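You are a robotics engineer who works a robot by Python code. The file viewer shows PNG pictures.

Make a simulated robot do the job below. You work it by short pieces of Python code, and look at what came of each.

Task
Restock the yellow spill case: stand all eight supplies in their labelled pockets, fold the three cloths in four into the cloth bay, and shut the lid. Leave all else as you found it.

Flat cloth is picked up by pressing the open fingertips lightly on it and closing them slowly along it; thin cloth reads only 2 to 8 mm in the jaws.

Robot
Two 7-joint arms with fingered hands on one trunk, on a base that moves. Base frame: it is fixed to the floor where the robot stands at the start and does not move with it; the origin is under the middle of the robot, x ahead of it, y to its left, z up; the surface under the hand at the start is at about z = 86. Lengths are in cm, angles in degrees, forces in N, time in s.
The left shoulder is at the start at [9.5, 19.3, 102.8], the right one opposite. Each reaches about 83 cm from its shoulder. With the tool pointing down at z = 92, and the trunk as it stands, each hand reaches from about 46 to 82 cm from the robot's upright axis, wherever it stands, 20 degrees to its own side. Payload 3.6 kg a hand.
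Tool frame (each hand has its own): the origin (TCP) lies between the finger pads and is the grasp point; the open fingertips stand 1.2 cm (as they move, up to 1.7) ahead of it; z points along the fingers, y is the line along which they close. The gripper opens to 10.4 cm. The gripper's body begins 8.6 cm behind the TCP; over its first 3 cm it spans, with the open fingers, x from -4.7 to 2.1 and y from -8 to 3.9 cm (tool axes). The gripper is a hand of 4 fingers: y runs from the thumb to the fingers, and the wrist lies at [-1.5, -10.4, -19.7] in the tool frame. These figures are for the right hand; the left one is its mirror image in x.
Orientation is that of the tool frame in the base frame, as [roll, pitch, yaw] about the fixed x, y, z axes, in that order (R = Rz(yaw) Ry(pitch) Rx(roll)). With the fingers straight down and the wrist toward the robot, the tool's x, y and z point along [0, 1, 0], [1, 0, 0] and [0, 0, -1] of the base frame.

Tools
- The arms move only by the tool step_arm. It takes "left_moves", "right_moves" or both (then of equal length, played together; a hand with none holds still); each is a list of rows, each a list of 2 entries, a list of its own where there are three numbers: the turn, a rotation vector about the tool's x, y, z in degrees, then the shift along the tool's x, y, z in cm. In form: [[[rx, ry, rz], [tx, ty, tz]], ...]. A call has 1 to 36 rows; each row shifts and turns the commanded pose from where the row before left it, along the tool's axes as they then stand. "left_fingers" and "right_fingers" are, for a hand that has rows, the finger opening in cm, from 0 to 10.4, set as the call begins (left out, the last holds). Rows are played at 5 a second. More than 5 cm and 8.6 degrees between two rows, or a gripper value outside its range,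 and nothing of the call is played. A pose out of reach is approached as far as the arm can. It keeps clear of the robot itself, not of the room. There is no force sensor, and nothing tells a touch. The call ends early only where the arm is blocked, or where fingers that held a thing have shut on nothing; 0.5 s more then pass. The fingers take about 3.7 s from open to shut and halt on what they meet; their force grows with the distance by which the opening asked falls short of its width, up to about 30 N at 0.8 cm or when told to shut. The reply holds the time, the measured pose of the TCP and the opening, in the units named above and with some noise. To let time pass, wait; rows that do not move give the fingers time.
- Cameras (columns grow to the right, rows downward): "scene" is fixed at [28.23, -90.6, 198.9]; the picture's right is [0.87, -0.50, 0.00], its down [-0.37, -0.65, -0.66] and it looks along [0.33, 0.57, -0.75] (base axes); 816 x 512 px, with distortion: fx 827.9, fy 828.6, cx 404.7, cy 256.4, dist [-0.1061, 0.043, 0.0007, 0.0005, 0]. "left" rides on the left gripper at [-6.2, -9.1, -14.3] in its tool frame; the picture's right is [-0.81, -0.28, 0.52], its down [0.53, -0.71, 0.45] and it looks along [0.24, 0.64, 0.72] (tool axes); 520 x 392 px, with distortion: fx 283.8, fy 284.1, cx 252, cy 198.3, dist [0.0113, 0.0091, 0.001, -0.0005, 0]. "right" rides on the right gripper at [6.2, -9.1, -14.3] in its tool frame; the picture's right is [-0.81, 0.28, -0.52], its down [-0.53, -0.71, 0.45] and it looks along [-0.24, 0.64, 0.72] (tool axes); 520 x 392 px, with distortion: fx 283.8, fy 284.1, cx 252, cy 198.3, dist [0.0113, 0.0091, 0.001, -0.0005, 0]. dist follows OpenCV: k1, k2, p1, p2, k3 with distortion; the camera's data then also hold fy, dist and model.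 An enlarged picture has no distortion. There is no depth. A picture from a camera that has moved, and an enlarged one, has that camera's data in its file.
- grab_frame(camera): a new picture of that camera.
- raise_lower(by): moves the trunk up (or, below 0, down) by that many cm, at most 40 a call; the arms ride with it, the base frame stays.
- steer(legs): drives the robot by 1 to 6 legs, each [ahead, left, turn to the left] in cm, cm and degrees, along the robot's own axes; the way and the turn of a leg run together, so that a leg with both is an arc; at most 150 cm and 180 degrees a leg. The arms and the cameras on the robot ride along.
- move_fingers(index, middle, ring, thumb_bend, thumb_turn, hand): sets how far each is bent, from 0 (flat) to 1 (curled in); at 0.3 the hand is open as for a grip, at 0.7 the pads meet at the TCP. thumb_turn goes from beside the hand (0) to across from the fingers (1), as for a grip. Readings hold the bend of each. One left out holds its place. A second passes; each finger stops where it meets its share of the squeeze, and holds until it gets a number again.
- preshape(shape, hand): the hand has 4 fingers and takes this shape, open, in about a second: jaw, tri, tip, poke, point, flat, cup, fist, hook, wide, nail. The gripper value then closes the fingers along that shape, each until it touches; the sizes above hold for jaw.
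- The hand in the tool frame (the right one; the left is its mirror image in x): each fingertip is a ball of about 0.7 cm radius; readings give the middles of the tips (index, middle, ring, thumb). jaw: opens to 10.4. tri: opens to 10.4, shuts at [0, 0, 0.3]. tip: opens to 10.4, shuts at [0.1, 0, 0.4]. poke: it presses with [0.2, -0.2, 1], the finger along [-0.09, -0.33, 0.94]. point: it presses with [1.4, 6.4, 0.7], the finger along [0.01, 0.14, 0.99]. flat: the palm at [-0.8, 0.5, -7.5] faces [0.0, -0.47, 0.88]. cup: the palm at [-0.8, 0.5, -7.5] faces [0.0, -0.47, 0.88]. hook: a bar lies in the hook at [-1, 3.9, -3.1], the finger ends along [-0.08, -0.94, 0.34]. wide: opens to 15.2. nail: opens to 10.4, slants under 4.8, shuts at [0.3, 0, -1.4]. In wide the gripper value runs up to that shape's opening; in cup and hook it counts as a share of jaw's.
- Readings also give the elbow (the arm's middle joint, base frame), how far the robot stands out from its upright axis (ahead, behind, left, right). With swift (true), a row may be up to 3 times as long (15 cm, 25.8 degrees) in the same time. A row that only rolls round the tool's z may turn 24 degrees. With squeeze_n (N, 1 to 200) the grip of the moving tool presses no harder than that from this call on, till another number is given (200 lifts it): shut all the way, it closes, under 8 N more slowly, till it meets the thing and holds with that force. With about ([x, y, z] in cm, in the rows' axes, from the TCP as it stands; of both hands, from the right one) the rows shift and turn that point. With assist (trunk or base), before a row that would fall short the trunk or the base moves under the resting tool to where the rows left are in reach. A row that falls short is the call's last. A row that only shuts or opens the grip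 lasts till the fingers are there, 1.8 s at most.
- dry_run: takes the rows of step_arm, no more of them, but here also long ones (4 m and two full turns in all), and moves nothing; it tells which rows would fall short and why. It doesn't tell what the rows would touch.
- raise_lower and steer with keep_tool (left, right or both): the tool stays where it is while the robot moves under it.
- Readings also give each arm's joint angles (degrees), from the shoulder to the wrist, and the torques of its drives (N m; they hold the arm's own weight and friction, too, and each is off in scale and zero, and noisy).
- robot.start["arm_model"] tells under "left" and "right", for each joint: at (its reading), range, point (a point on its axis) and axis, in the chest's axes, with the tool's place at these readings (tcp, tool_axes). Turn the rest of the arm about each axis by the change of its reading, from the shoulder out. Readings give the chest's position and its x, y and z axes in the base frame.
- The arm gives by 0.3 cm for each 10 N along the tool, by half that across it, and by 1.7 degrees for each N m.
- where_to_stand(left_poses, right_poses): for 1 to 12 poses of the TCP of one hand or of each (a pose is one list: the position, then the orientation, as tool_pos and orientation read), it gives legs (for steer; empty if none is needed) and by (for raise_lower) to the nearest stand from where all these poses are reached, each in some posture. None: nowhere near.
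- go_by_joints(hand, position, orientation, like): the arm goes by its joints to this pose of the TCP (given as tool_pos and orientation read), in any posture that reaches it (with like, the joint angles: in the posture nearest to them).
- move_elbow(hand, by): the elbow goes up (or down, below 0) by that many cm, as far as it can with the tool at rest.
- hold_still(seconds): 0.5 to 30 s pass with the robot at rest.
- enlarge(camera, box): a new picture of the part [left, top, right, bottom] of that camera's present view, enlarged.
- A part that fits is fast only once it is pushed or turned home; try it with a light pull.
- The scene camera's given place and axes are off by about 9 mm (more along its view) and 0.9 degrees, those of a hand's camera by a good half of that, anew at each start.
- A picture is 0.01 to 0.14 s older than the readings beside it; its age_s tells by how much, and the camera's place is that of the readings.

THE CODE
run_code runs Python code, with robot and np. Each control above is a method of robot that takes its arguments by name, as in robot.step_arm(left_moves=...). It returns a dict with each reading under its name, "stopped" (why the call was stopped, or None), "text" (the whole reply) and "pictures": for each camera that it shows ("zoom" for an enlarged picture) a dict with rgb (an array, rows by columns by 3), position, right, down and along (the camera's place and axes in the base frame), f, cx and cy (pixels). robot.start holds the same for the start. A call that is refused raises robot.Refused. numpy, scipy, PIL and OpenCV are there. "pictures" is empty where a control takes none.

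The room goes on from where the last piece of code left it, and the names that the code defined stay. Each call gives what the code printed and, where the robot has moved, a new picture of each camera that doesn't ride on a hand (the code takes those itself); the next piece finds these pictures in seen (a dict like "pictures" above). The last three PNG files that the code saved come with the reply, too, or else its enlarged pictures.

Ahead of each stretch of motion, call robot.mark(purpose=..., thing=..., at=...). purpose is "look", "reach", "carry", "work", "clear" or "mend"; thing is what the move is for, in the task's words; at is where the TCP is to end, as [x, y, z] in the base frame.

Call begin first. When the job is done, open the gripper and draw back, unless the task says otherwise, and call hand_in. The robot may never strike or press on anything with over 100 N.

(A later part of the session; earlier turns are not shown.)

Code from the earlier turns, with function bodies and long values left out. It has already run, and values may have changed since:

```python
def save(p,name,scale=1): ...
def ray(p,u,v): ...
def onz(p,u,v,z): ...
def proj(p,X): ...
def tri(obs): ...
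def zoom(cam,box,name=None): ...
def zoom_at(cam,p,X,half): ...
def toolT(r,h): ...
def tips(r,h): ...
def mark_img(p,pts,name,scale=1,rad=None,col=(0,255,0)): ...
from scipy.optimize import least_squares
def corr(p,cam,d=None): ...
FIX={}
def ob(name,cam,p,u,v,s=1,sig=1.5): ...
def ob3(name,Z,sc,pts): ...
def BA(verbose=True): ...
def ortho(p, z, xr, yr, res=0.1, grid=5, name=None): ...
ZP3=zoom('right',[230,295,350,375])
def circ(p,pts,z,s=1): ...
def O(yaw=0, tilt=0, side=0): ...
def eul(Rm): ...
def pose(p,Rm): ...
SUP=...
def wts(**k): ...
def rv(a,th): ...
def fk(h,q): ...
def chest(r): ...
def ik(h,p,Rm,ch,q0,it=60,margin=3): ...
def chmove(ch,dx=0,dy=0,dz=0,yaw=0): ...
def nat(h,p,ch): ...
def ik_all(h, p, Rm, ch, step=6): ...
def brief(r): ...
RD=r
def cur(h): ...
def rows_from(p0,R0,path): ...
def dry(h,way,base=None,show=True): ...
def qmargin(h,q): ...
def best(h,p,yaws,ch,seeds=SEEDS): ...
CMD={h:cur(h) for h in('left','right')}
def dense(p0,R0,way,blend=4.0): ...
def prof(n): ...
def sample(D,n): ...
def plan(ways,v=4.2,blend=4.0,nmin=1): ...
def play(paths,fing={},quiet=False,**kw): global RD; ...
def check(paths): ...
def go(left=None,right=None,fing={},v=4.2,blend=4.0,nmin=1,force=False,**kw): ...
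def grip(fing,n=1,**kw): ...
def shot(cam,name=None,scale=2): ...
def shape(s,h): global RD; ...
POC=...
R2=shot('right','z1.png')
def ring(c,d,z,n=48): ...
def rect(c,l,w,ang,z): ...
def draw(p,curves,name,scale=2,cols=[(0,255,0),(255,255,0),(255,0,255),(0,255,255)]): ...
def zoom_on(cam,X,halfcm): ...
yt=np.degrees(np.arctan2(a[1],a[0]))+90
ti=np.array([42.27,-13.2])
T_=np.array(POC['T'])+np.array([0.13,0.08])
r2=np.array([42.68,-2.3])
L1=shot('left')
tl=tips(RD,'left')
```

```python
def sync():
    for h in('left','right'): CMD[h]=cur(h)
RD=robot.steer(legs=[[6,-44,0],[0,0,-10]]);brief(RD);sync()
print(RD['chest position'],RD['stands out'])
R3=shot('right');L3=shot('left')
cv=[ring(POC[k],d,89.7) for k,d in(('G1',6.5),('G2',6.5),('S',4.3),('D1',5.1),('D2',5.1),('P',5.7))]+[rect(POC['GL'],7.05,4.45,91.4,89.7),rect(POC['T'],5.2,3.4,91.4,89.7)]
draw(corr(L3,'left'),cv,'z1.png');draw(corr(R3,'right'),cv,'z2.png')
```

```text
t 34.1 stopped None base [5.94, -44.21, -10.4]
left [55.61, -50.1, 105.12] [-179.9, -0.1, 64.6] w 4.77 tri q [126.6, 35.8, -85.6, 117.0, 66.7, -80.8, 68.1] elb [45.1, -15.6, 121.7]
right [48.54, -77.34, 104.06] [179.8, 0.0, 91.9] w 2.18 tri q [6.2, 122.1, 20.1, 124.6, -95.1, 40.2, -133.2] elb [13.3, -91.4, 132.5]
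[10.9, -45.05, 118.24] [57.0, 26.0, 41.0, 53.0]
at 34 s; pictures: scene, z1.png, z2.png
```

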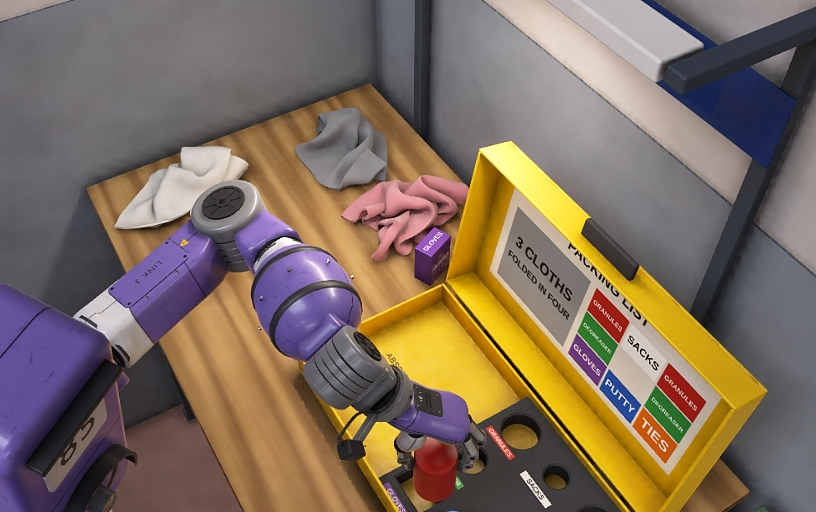

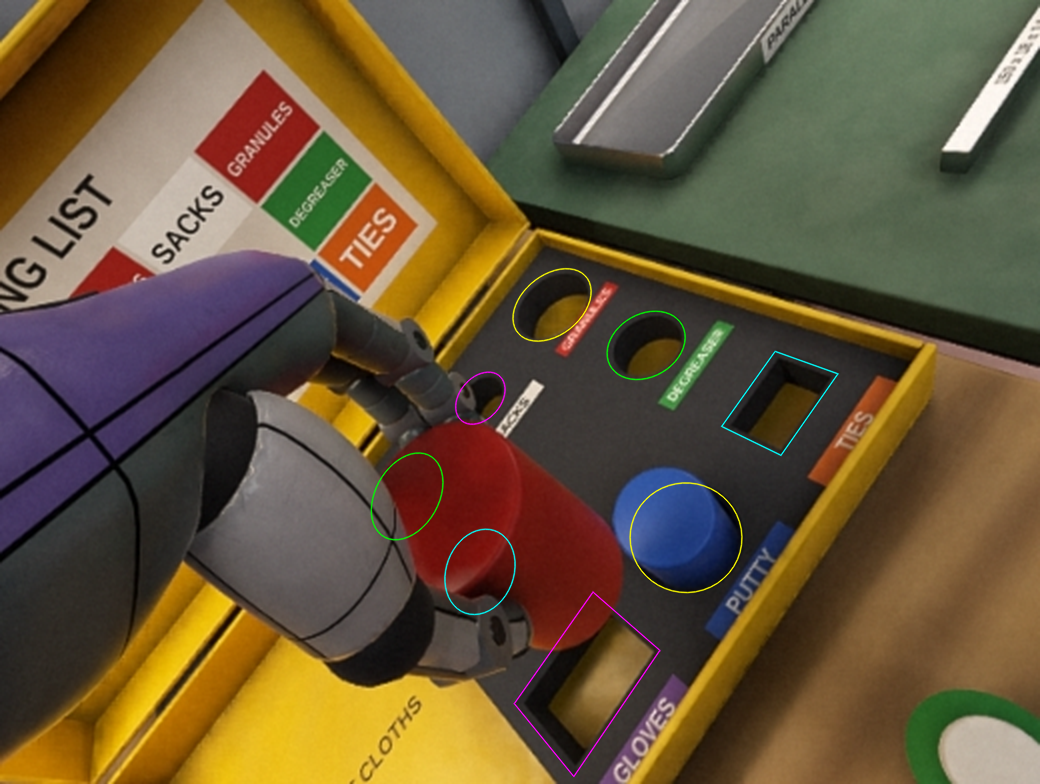

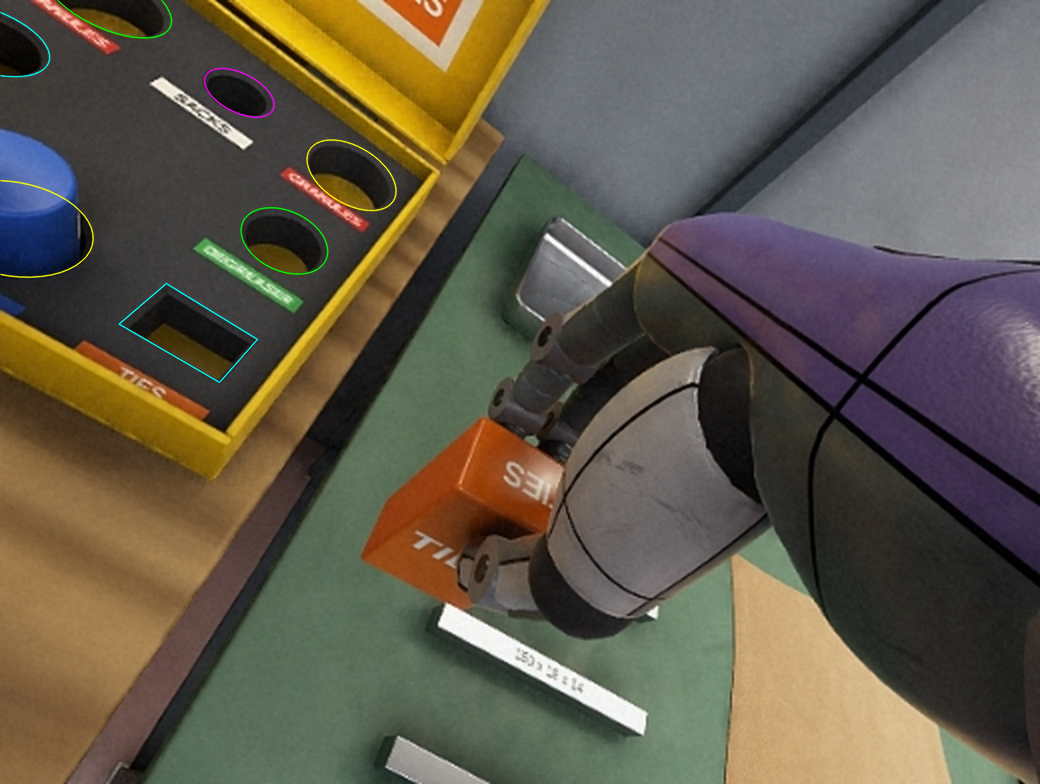

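```python
def hover_cyl(h,key,yaw,zt,dia,hgt,gz,pd,pre=[],off=(0,0)):
    c=np.array(POC[key])-O(yaw)[:2,:2]@np.array(off)
    go(**{h:pre+[((*c,zt),O(yaw)),((*c,90.5+gz),O(yaw))]},blend=3)
    z=zoom_on(h,(*POC[key],92.5),8);zb=cur(h)[0][2]-gz
    draw(z,[ring(POC[key],dia,zb+.1),ring(POC[key],dia,zb+hgt-.1),ring(POC[key],pd,89.7)],'z1.png');return c,z
c,z=hover_cyl('left','G2',-18,102,5.5,8,6.4,6.5)
```

```text
left at [ 74.1  -63.05  96.91] err [-0.05  0.    0.01] ang 0.2 w 4.74 q [115  -3 -87  42  62 -62  43] elb [45.7, -36.5, 116.5]
at 36 s; pictures: scene, z1.png
```

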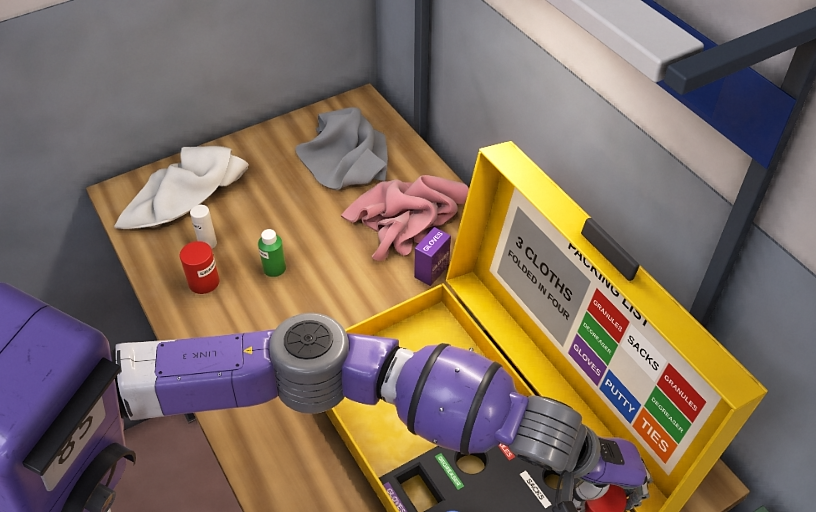

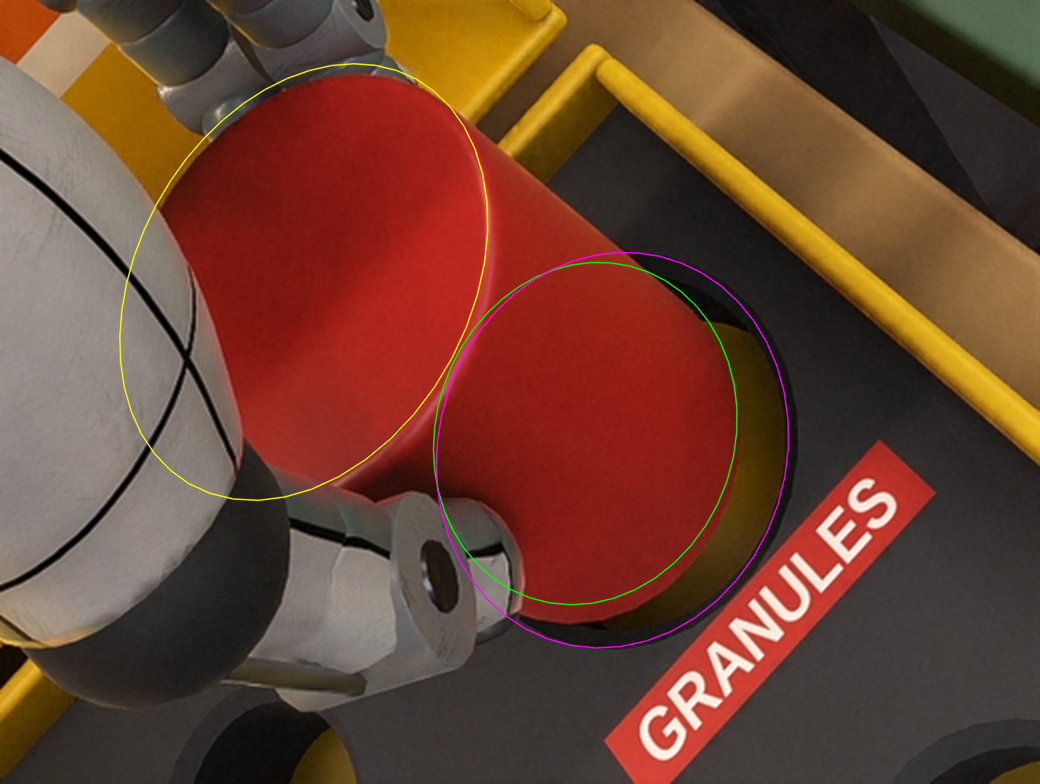

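```python
def circ_d(p,pts,z,d,s=2):
    X=np.array([onz(p,(u+.5)/s-.5,(v+.5)/s-.5,z)[:2] for u,v in pts])
    c0=circ(p,pts,z,s)[0]
    r=least_squares(lambda c:np.linalg.norm(X-c,axis=1)-d/2,c0);return r.x,np.abs(r.fun).max()
cb=circ_d(z,[(741,440),(728,510),(700,558),(640,608),(570,623),(727,358)],90.6,5.5);print(cb)
cp=circ_d(z,[(799,430),(772,322),(690,262),(783,520),(620,648),(545,633)],89.7,6.5);print(cp)
dd=np.clip(cp[0]-cb[0],-.4,.4);print(dd)
c2=cur('left')[0][:2]+dd
go(left=[((*c2,96.4),O(-18)),((*c2,92.8),O(-18))],v=1.4,blend=0.3)
z=zoom_on('left',(*POC['G2'],92),8);draw(z,[ring(POC['G2'],5.5,94.35),ring(POC['G2'],6.5,89.7)],'z1.png')
```

```text
(array([ 73.91, -62.94]), np.float64(0.021736850872020597))
(array([ 74.02, -63.2 ]), np.float64(0.06587125175555242))
[ 0.11 -0.27]
left at [ 74.16 -63.34  92.89] err [-0.05 -0.02  0.09] ang 0.2 w 4.74 q [113  -4 -91  39  63 -57  44] elb [45.4, -37.2, 114.8]
at 37 s; pictures: scene, z1.png
```

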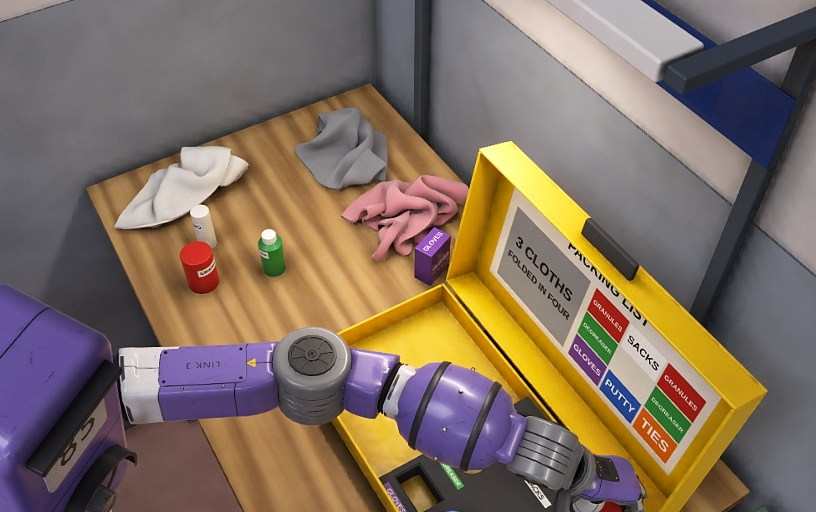

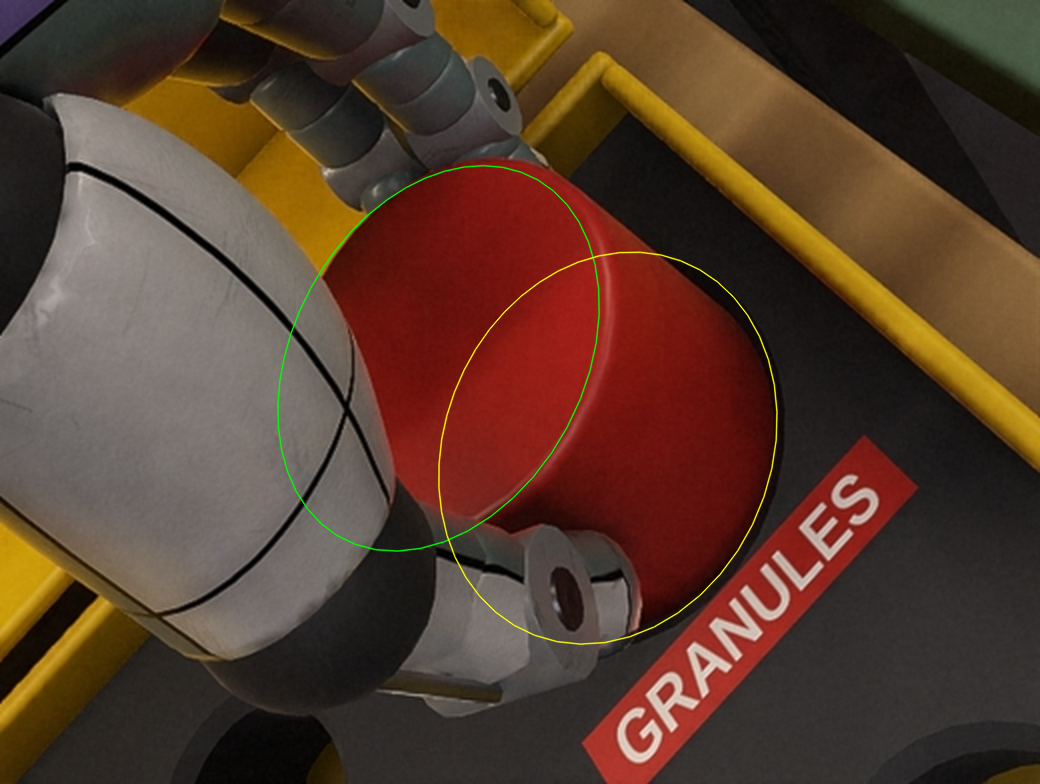

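```python
robot.mark(purpose='clear',thing='granules',at=[*c2,101])
grip({'left':6.8})
r1=np.array([42.9,8.72])
robot.mark(purpose='reach',thing='granules',at=[*r1,92.3])
go(left=[((*c2,101.5),O(-18)),((*r1,101.5),O(33)),((*r1,97),O(33))],right=[((*T_,101),O(1.4)),((*T_,96.55),O(1.4))],blend=3,fing={'left':7.3})
z=zoom_on('right',(*POC['T'],92.5),8)
draw(z,[rect(POC['T'],4.4,2.55,91.4,90.55),rect(POC['T'],4.4,2.55,91.4,98.0),rect(POC['T'],5.3,3.45,91.4,89.7)],'z1.png')
L4=shot('left');draw(corr(L4,'left'),[ring(r1,5.5,94),ring(SUP['sacks'],3.4,95),ring(SUP['sacks'],3.4,86),ring(SUP['green1'],2.55,95),ring(SUP['green1'],4.2,86)],'z2.png')
```

```text
left at [ 74.14 -63.35  92.78] err [-0.07 -0.03 -0.02] ang 0.2 w 6.85 q [113  -4 -91  39  63 -57  44] elb [45.4, -37.2, 114.7]
left at [42.85  8.77 96.95] err [-0.05  0.05 -0.05] ang 0.4 w 7.29 q [128 128 -95 119  64 -65  38] elb [4.5, 2.5, 114.2]
right at [ 56.31 -63.35  96.6 ] err [ 0.02 -0.04  0.05] ang 0.2 w 1.92 q [ -38  140   59  116 -119   54 -103] elb [29.3, -86.6, 126.2]
at 44 s; pictures: scene, z1.png, z2.png
```

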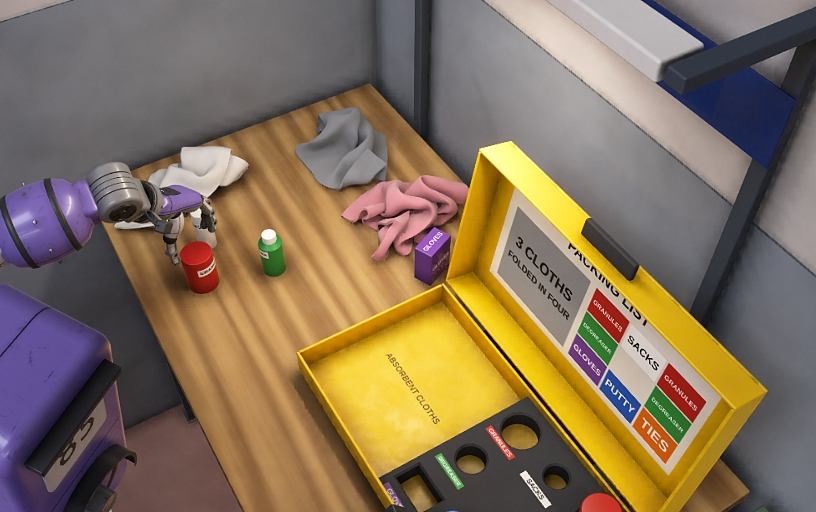

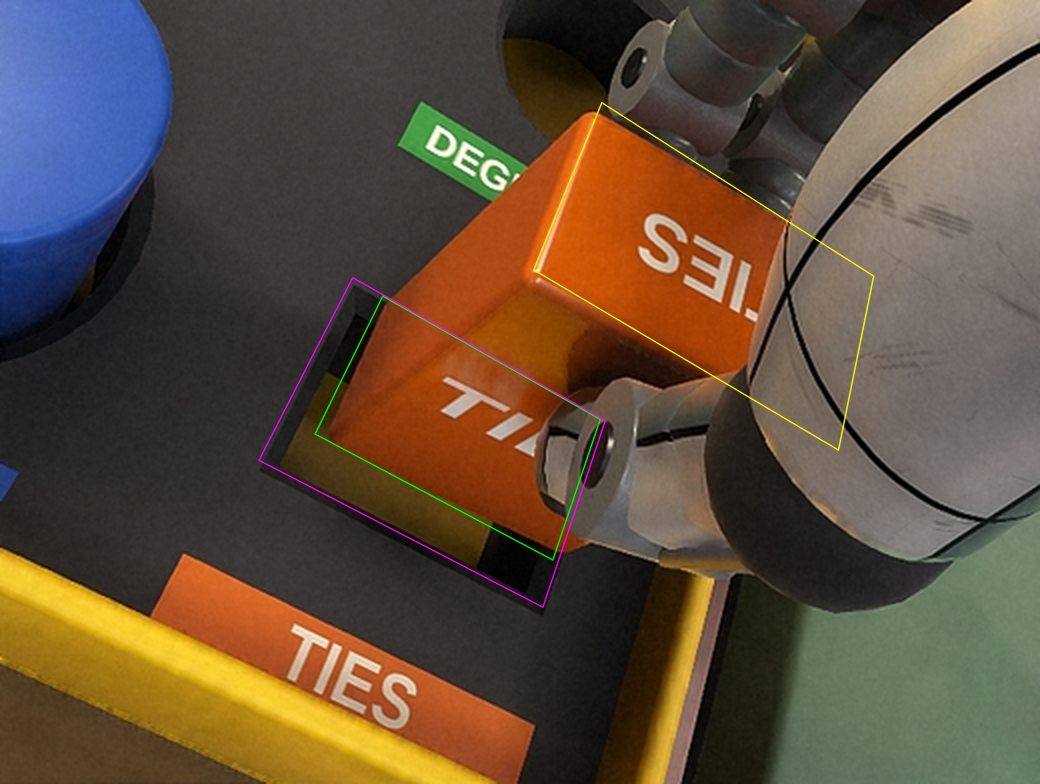

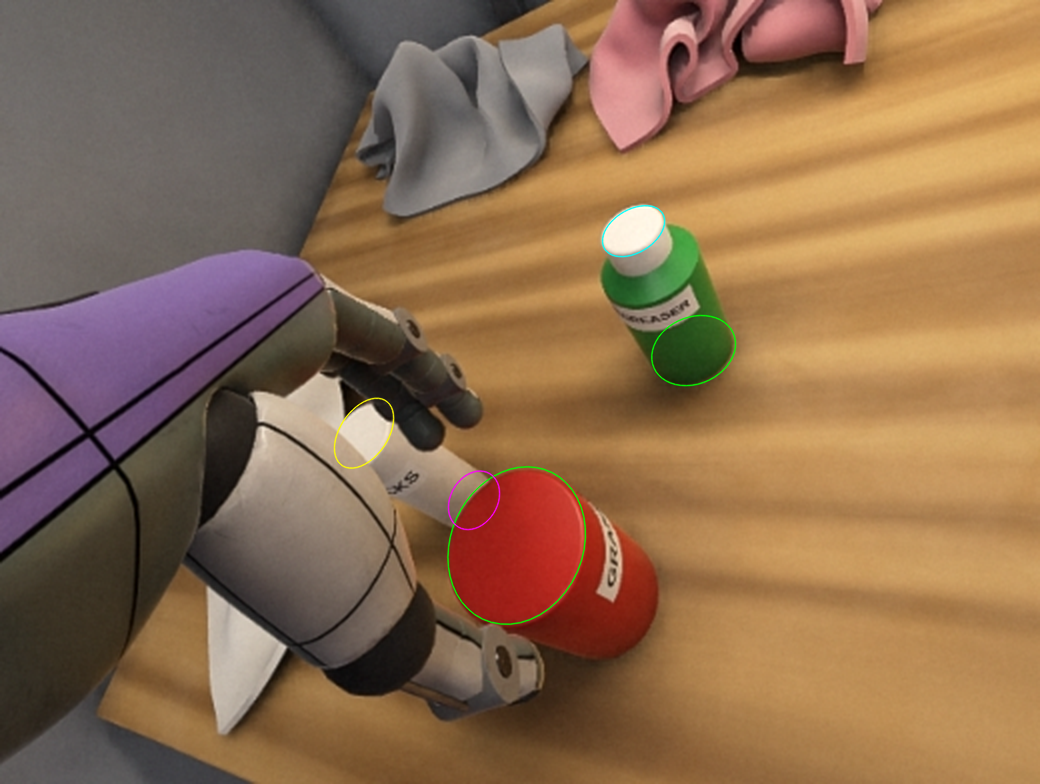

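```python
b1=onz(z,330/2,440/2,90.6);b2=onz(z,385/2,305/2,90.6);p1=onz(z,257/2,467/2,89.7);p2=onz(z,543/2,616/2,89.7);p3=onz(z,352/2,283/2,89.7)
print(b1,b2,p1,p2,p3)
pc=(p2+p3)/2;bc=(b1+b2)/2+np.array([0.05,-2.15,0]);print(pc,bc)
dd=np.clip(pc[:2]-bc[:2],-.35,.35);t2=cur('right')[0][:2]+dd;print(dd)
robot.mark(purpose='carry',thing='ties',at=[*t2,92.45])
go(right=[((*t2,96.2),O(1.4)),((*t2,92.45),O(1.4))],left=[((*r1,92.3),O(33))],v=1.4,blend=0.3)
z=zoom_on('right',(*POC['T'],92),8)
draw(z,[rect(POC['T'],4.4,2.55,91.4,93.9),rect(POC['T'],5.3,3.45,91.4,89.7)],'z1.png')
```

```text
[ 54.84 -61.48  90.6 ] [ 57.23 -61.28  90.6 ] [ 54.26 -60.83  89.7 ] [ 54.37 -66.16  89.7 ] [ 57.72 -60.75  89.7 ]
[ 56.05 -63.46  89.7 ] [ 56.09 -63.53  90.6 ]
[-0.04  0.07]
left at [42.85  8.73 92.26] err [-0.05  0.01 -0.04] ang 0.4 w 7.29 q [ 128  128 -104  118   58  -58   42] elb [4.4, 2.4, 113.7]
right at [ 56.31 -63.38  92.52] err [ 0.04 -0.1   0.07] ang 0.2 w 2.11 q [ -44  140   57  115 -126   52  -99] elb [30.3, -86.5, 123.9]
at 45 s; pictures: scene, z1.png
```

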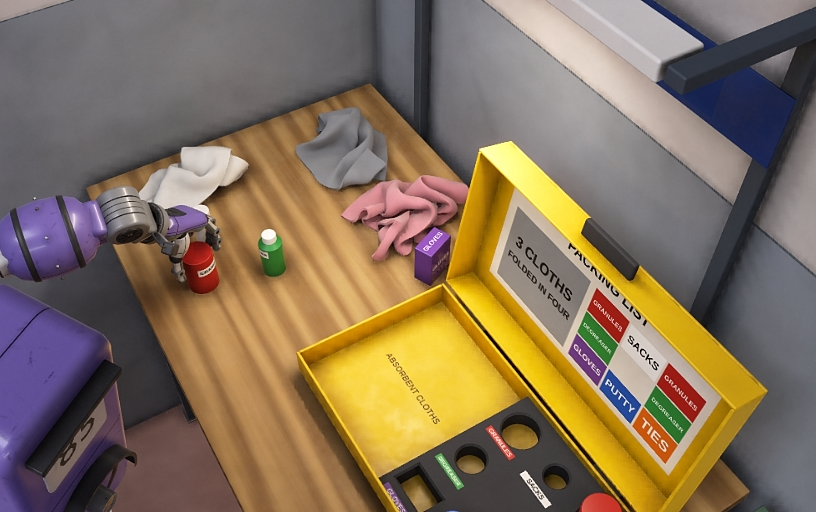

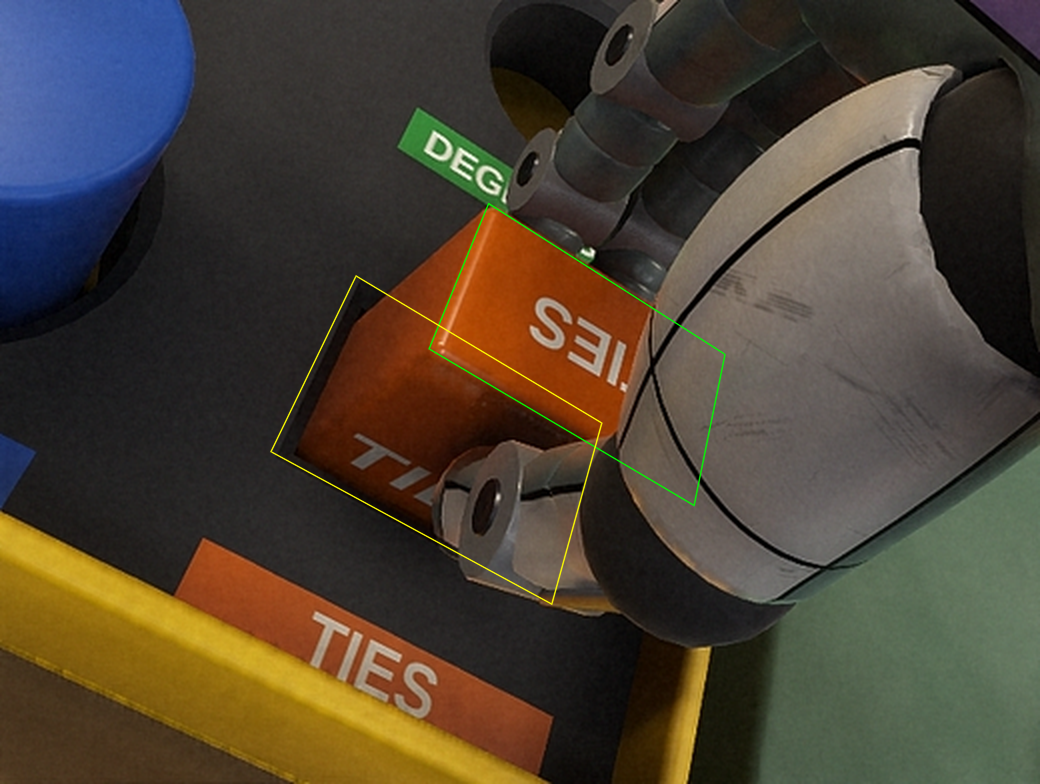

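```python
g2,e=tri([(corr(ZP3,'right'),372/2,438/2),(corr(R2,'right'),741/2,174/2)]);print(g2,e)
g2=g2[:2]
grip({'right':4.8,'left':4.3},squeeze_n=12)
robot.mark(purpose='carry',thing='granules',at=[*POC['G1'],92.75])
c=np.array(POC['G1'])+np.array([0.15,-0.1])
go(left=[((*r1,103.5),O(33)),((*c,102),O(-12)),((*c,96.8),O(-12))],right=[((*t2,101),O(1.4)),((*g2,101),O(35)),((*g2,98.5),O(35))],blend=3,fing={'right':6.2})
z=zoom_on('left',(*POC['G1'],92.5),8)
draw(z,[ring(POC['G1'],5.5,90.6),ring(POC['G1'],5.5,98.4),ring(POC['G1'],6.5,89.7)],'z1.png')
z2=zoom_on('right',(*g2,92),9);draw(z2,[ring(g2,2.55,95),ring(g2,4.2,93),ring(g2,4.2,86.05)],'z2.png')
```

```text
[ 42.96 -54.16  94.88] [0.04087583684911429, 0.04087583684910708]
right at [ 56.32 -63.34  92.54] err [ 0.05 -0.06  0.09] ang 0.2 w 4.77 q [ -44  140   57  115 -126   52  -99] elb [30.3, -86.5, 123.9]
left at [42.85  8.74 92.25] err [-0.05  0.02 -0.05] ang 0.4 w 4.88 q [ 128  128 -104  118   58  -58   42] elb [4.4, 2.4, 113.7]
left at [ 73.84 -45.64  96.75] err [-0.03 -0.06 -0.05] ang 0.4 w 4.88 q [116  30 -89  78  60 -65  53] elb [46.4, -18.8, 116.5]
right at [ 42.99 -54.16  98.53] err [0.03 0.   0.03] ang 0.2 w 6.14 q [ -34  137   62  140 -117   48 -117] elb [27.5, -87.5, 127.7]
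at 52 s; pictures: scene, z1.png, z2.png
```

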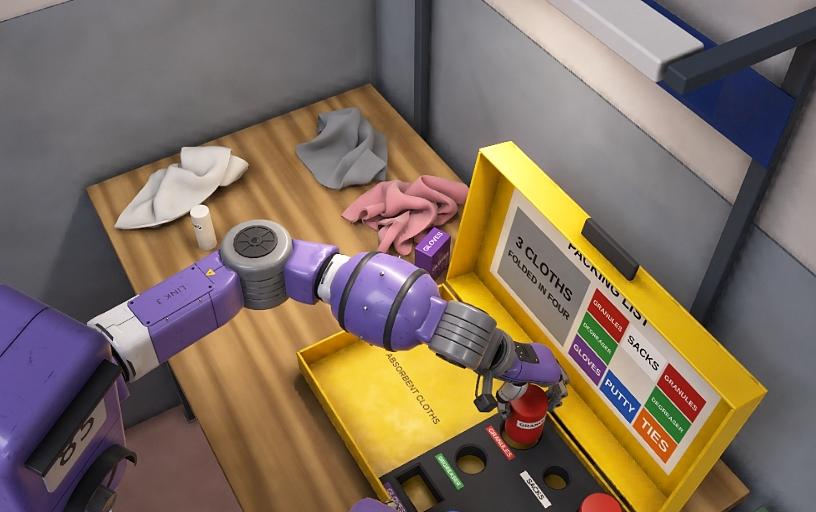

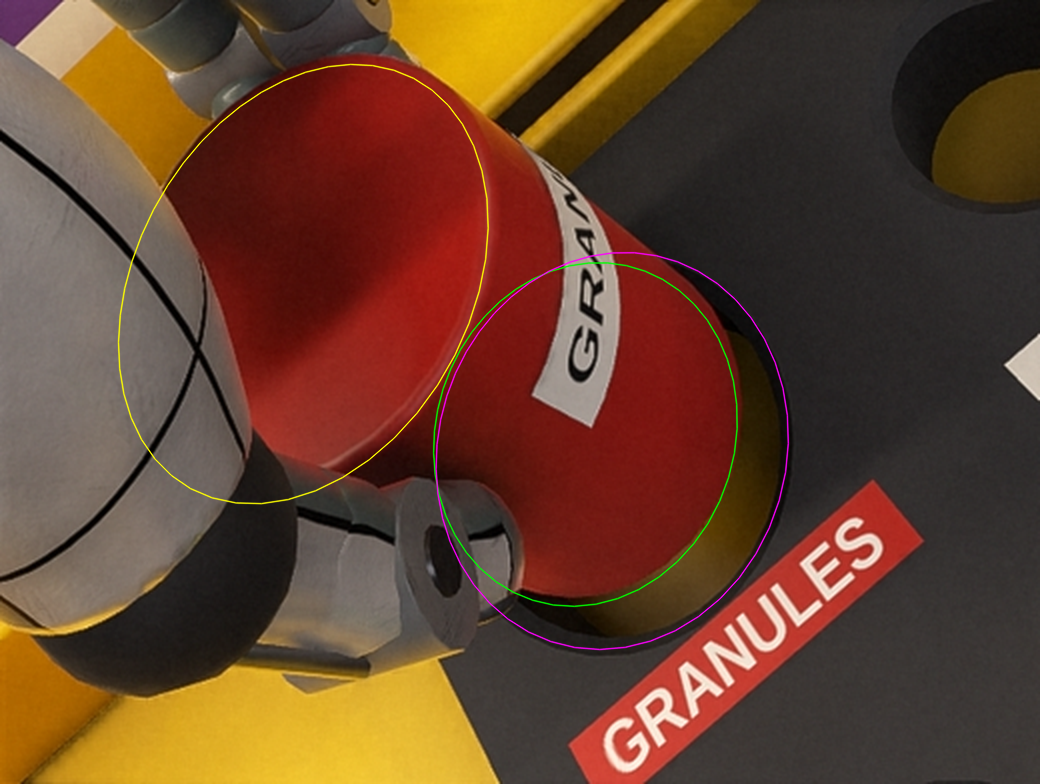

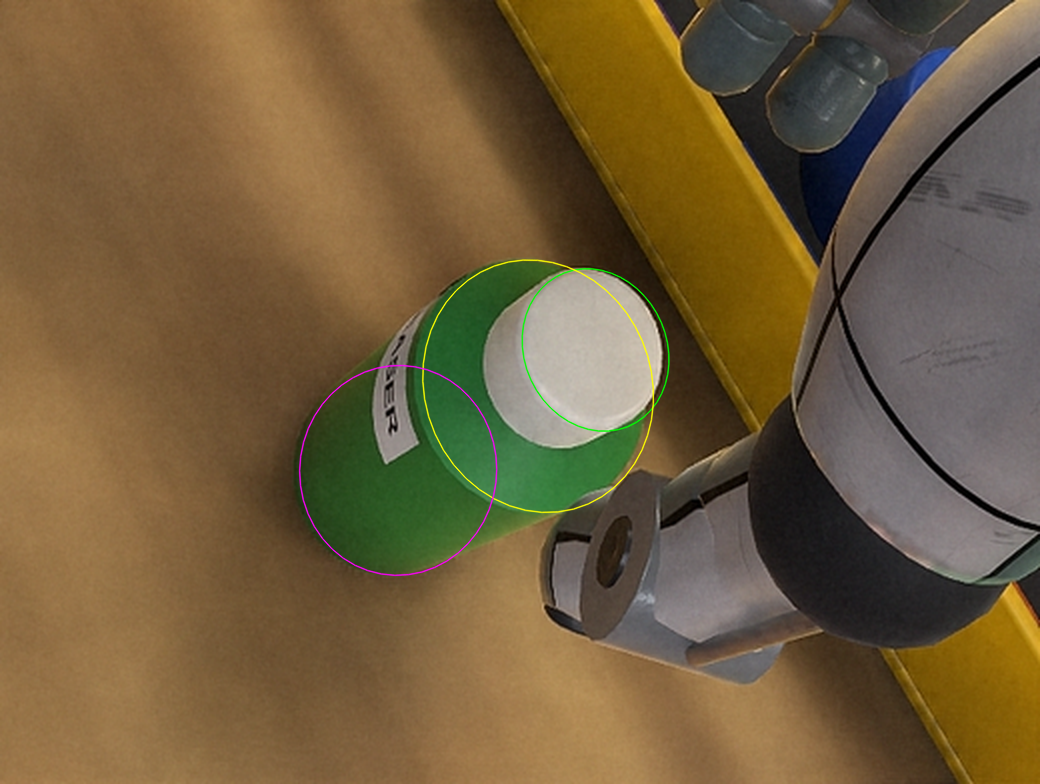

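```python
cb=circ_d(z,[(741,400),(731,485),(700,540),(640,583),(570,597),(728,335)],90.6,5.5)
cp=circ_d(z,[(791,440),(765,330),(690,266),(770,545),(600,656),(700,622)],89.7,6.5);print(cb,cp)
dd=np.clip(cp[0]-cb[0],-.4,.4);print(dd)
c2=cur('left')[0][:2]+dd
g2=np.array([42.95,-54.1])
go(left=[((*c2,96.3),O(-12)),((*c2,92.7),O(-12))],right=[((*g2,91.7),O(35))],v=1.8,blend=0.3)
z=zoom_on('left',(*POC['G1'],92),8);draw(z,[ring(POC['G1'],5.5,94.35),ring(POC['G1'],6.5,89.7)],'z1.png')
ZS2=corr(zoom('scene',[150,185,286,270]),'scene');draw(ZS2,[ring(SUP['sacks'],3.4,94.9),ring(SUP['sacks'],3.4,86.1)],'z2.png',1.3)
```

```text
(array([ 73.74, -45.64]), np.float64(0.04476613614519476)) (array([ 73.62, -45.52]), np.float64(0.04666057081829855))
[-0.12  0.12]
left at [ 73.71 -45.54  92.74] err [-0.01 -0.02  0.04] ang 0.4 w 4.88 q [113  30 -91  78  57 -61  56] elb [46.3, -18.8, 114.8]
right at [ 42.94 -54.11  91.65] err [-0.01 -0.01 -0.05] ang 0.2 w 6.14 q [ -46  138   58  138 -136   48 -109] elb [29.8, -87.2, 123.0]
at 53 s; pictures: scene, z1.png, z2.png
```

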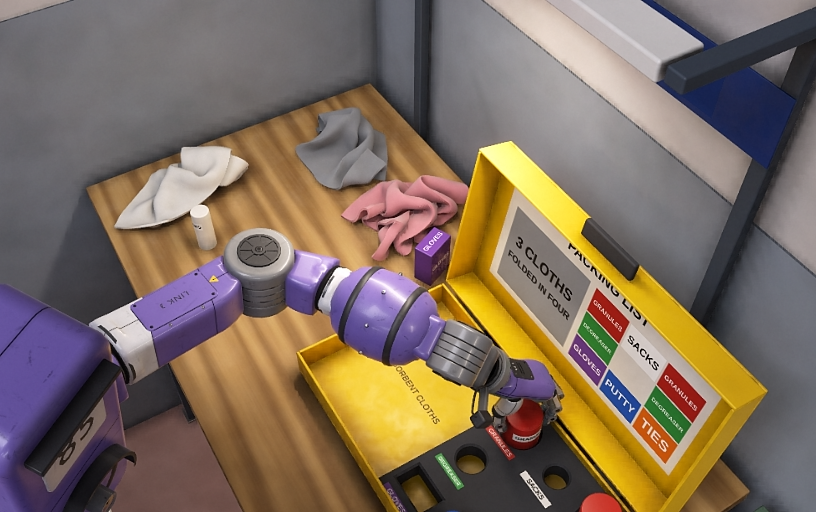

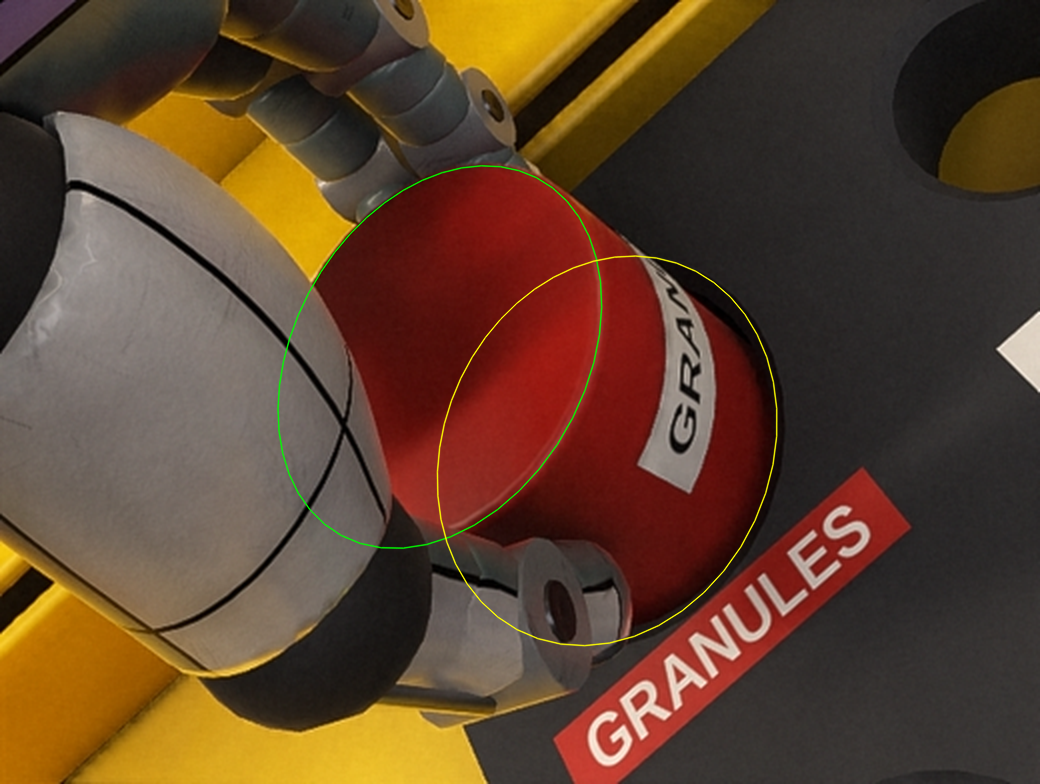

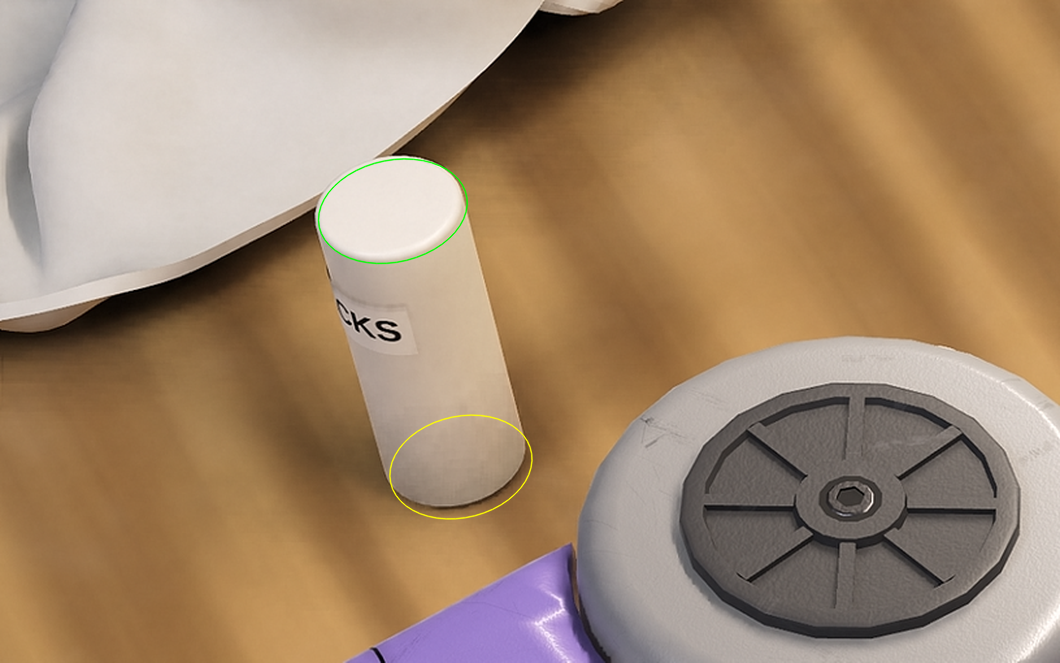

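```python
grip({'left':6.8,'right':3.0},squeeze_n=10)
sk=np.array([46.88,17.3])
robot.mark(purpose='carry',thing='degreaser',at=[*POC['D2'],92.1])
c=np.array(POC['D2'])+np.array([0.05,0])
go(left=[((*c2,101.5),O(-12)),((*sk,101.5),O(40)),((*sk,98),O(40))],right=[((*g2,102.5),O(35)),((*c,102.5),O(0)),((*c,96.2),O(0))],blend=2.5,fing={'left':5.6})
z=zoom_on('right',(*POC['D2'],92.5),8)
draw(z,[ring(POC['D2'],4.2,90.6),ring(POC['D2'],2.55,99.5),ring(POC['D2'],5.1,89.7)],'z1.png')
z2=zoom_on('left',(*sk,92),9);draw(z2,[ring(sk,3.4,94.5),ring(sk,3.4,86.1)],'z2.png')
```

```text
left at [ 73.68 -45.53  92.66] err [-0.04 -0.01 -0.04] ang 0.4 w 6.62 q [113  30 -91  78  57 -61  56] elb [46.3, -18.8, 114.8]
right at [ 42.97 -54.12  91.66] err [ 0.02 -0.02 -0.04] ang 0.2 w 3.44 q [ -46  138   58  138 -136   48 -109] elb [29.8, -87.2, 123.0]
left at [46.76 17.28 97.97] err [-0.12 -0.02 -0.03] ang 0.2 w 5.62 q [123 117 -92  98  68 -62  36] elb [9.9, 4.3, 116.2]
right at [ 65.25 -63.28  96.24] err [ 0.05 -0.08  0.04] ang 0.2 w 3.44 q [ -54  147   75   93 -115   57 -120] elb [33.5, -83.8, 120.7]
at 59 s; pictures: scene, z1.png, z2.png
```

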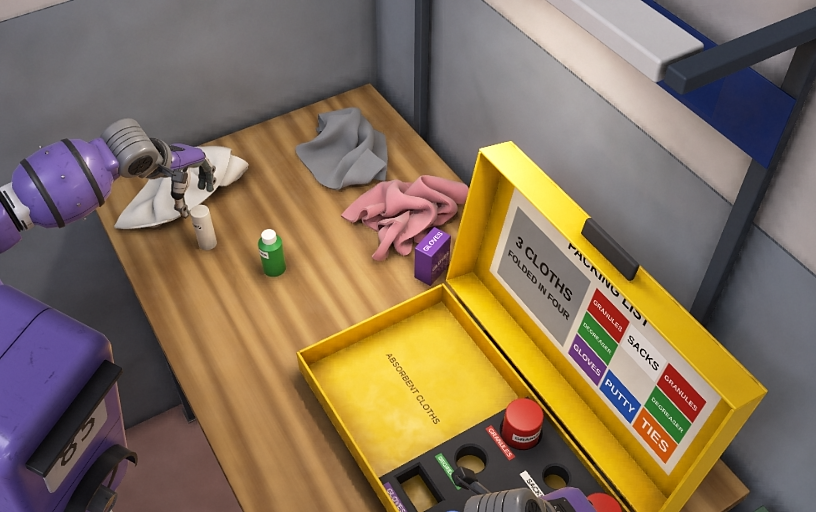

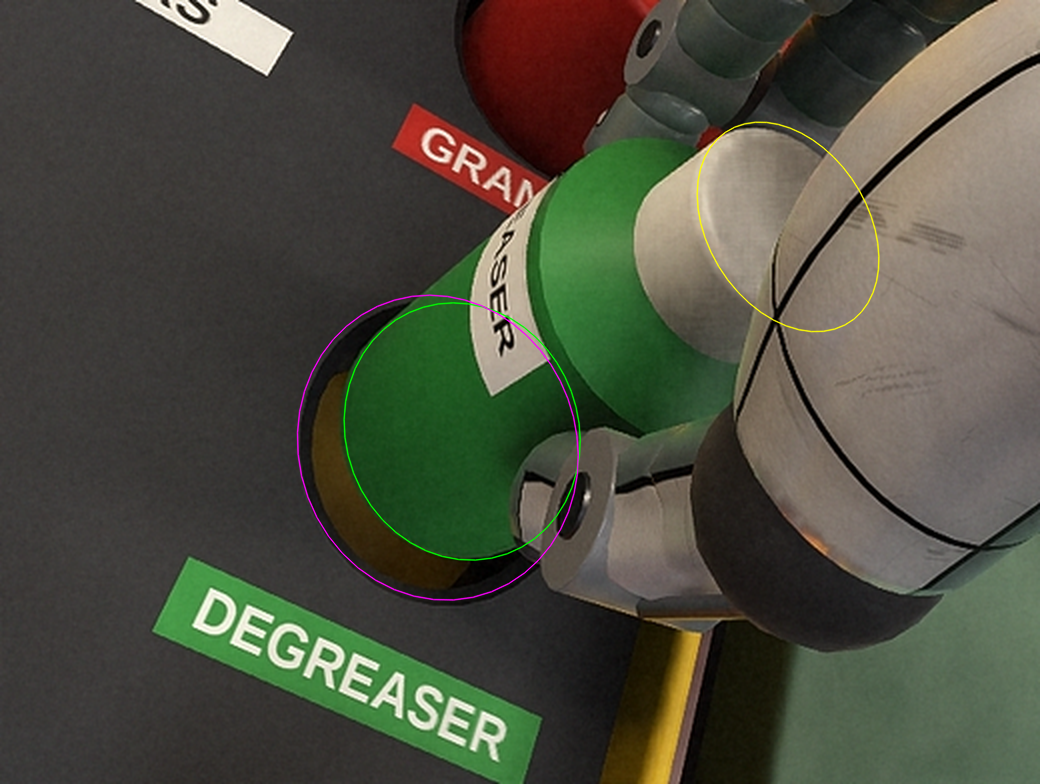

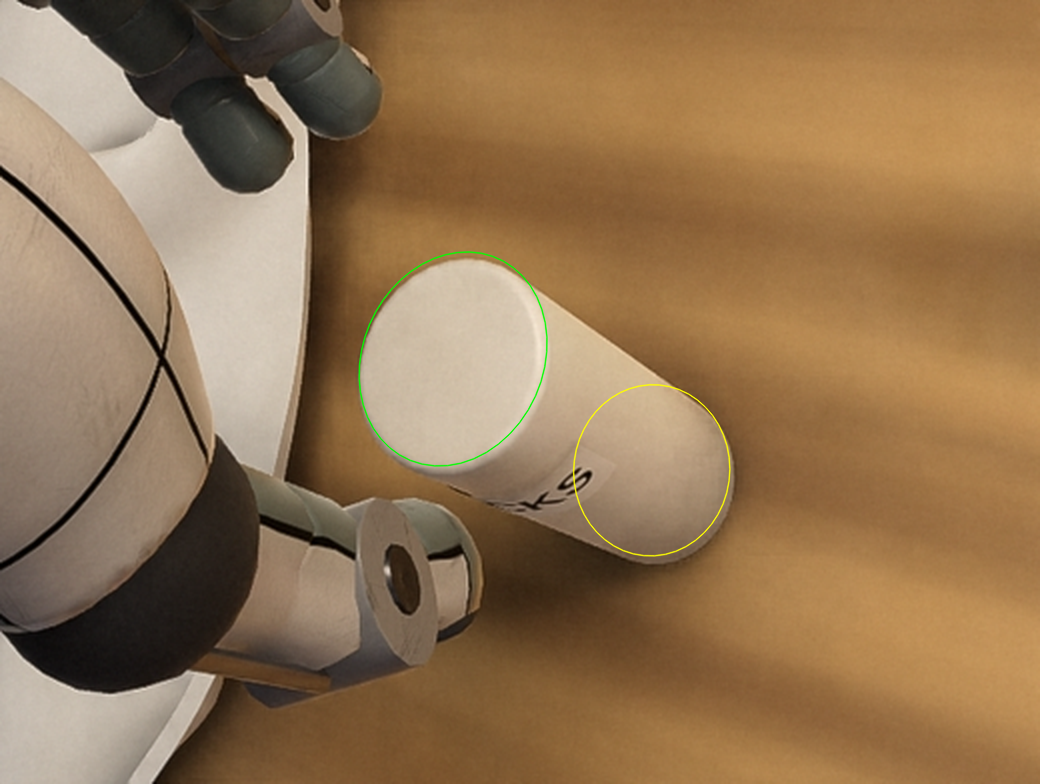

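```python
d2=np.array([65.12,-63.22]);sk=np.array([46.85,17.2])
go(left=[((*sk,93.0),O(40))],right=[((*d2,95.8),O(0)),((*d2,92.12),O(0))],v=1.6,blend=0.3)
z=zoom_on('right',(*POC['D2'],92),8)
draw(z,[ring(POC['D2'],2.55,95.4),ring(POC['D2'],5.1,89.7)],'z1.png')
```

```text
left at [46.79 17.16 92.93] err [-0.06 -0.04 -0.07] ang 0.2 w 5.62 q [ 122  117 -101   97   64  -53   40] elb [10.1, 4.3, 116.0]
right at [ 65.19 -63.26  92.46] err [ 0.07 -0.04  0.34] ang 0.4 w 3.48 q [ -60  147   77   92 -121   56 -118] elb [33.6, -83.8, 117.8]
at 61 s; pictures: scene, z1.png
```

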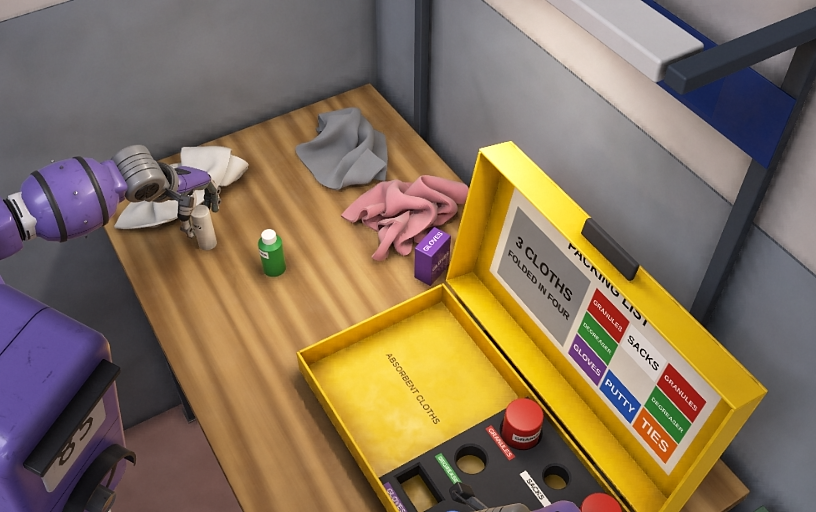

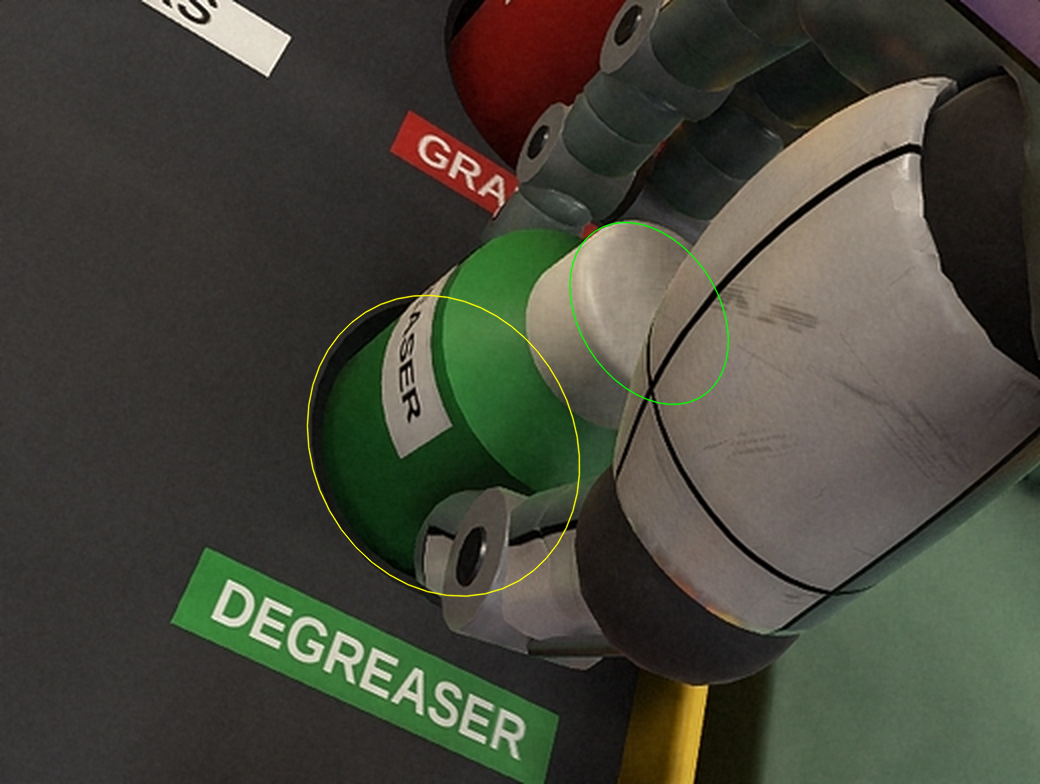

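```python
grip({'right':5.3,'left':2.2},squeeze_n=10)
robot.mark(purpose='carry',thing='sacks',at=[*POC['S'],93.4])
c=np.array(POC['S'])+np.array([0.0,-0.05])
go(left=[((*sk,105),O(40)),((*c,105),O(-15)),((*c,97.5),O(-15))],right=[((*d2,104),O(0)),((50,-78,110),O(-10))],blend=2.5)
z=zoom_on('left',(*POC['S'],93),8)
draw(z,[ring(POC['S'],3.4,90.6),ring(POC['S'],3.4,99.0),ring(POC['S'],4.3,89.7)],'z1.png')
```

```text
right at [ 65.18 -63.27  92.15] err [ 0.06 -0.05  0.03] ang 0.2 w 5.25 q [ -60  147   77   92 -122   56 -118] elb [33.7, -83.8, 117.7]
left at [46.81 17.17 92.93] err [-0.04 -0.03 -0.07] ang 0.2 w 2.89 q [ 122  117 -100   97   64  -54   40] elb [10.1, 4.3, 116.0]
left at [ 73.98 -54.33  97.43] err [ 0.05 -0.01 -0.07] ang 0.3 w 2.74 q [115  15 -85  65  58 -67  50] elb [47.4, -26.6, 116.0]
right at [ 49.94 -78.06 110.02] err [-0.06 -0.06  0.02] ang 0.1 w 5.25 q [ -32  111   80  120 -101   76 -128] elb [16.3, -94.1, 123.8]
at 68 s; pictures: scene, z1.png
```

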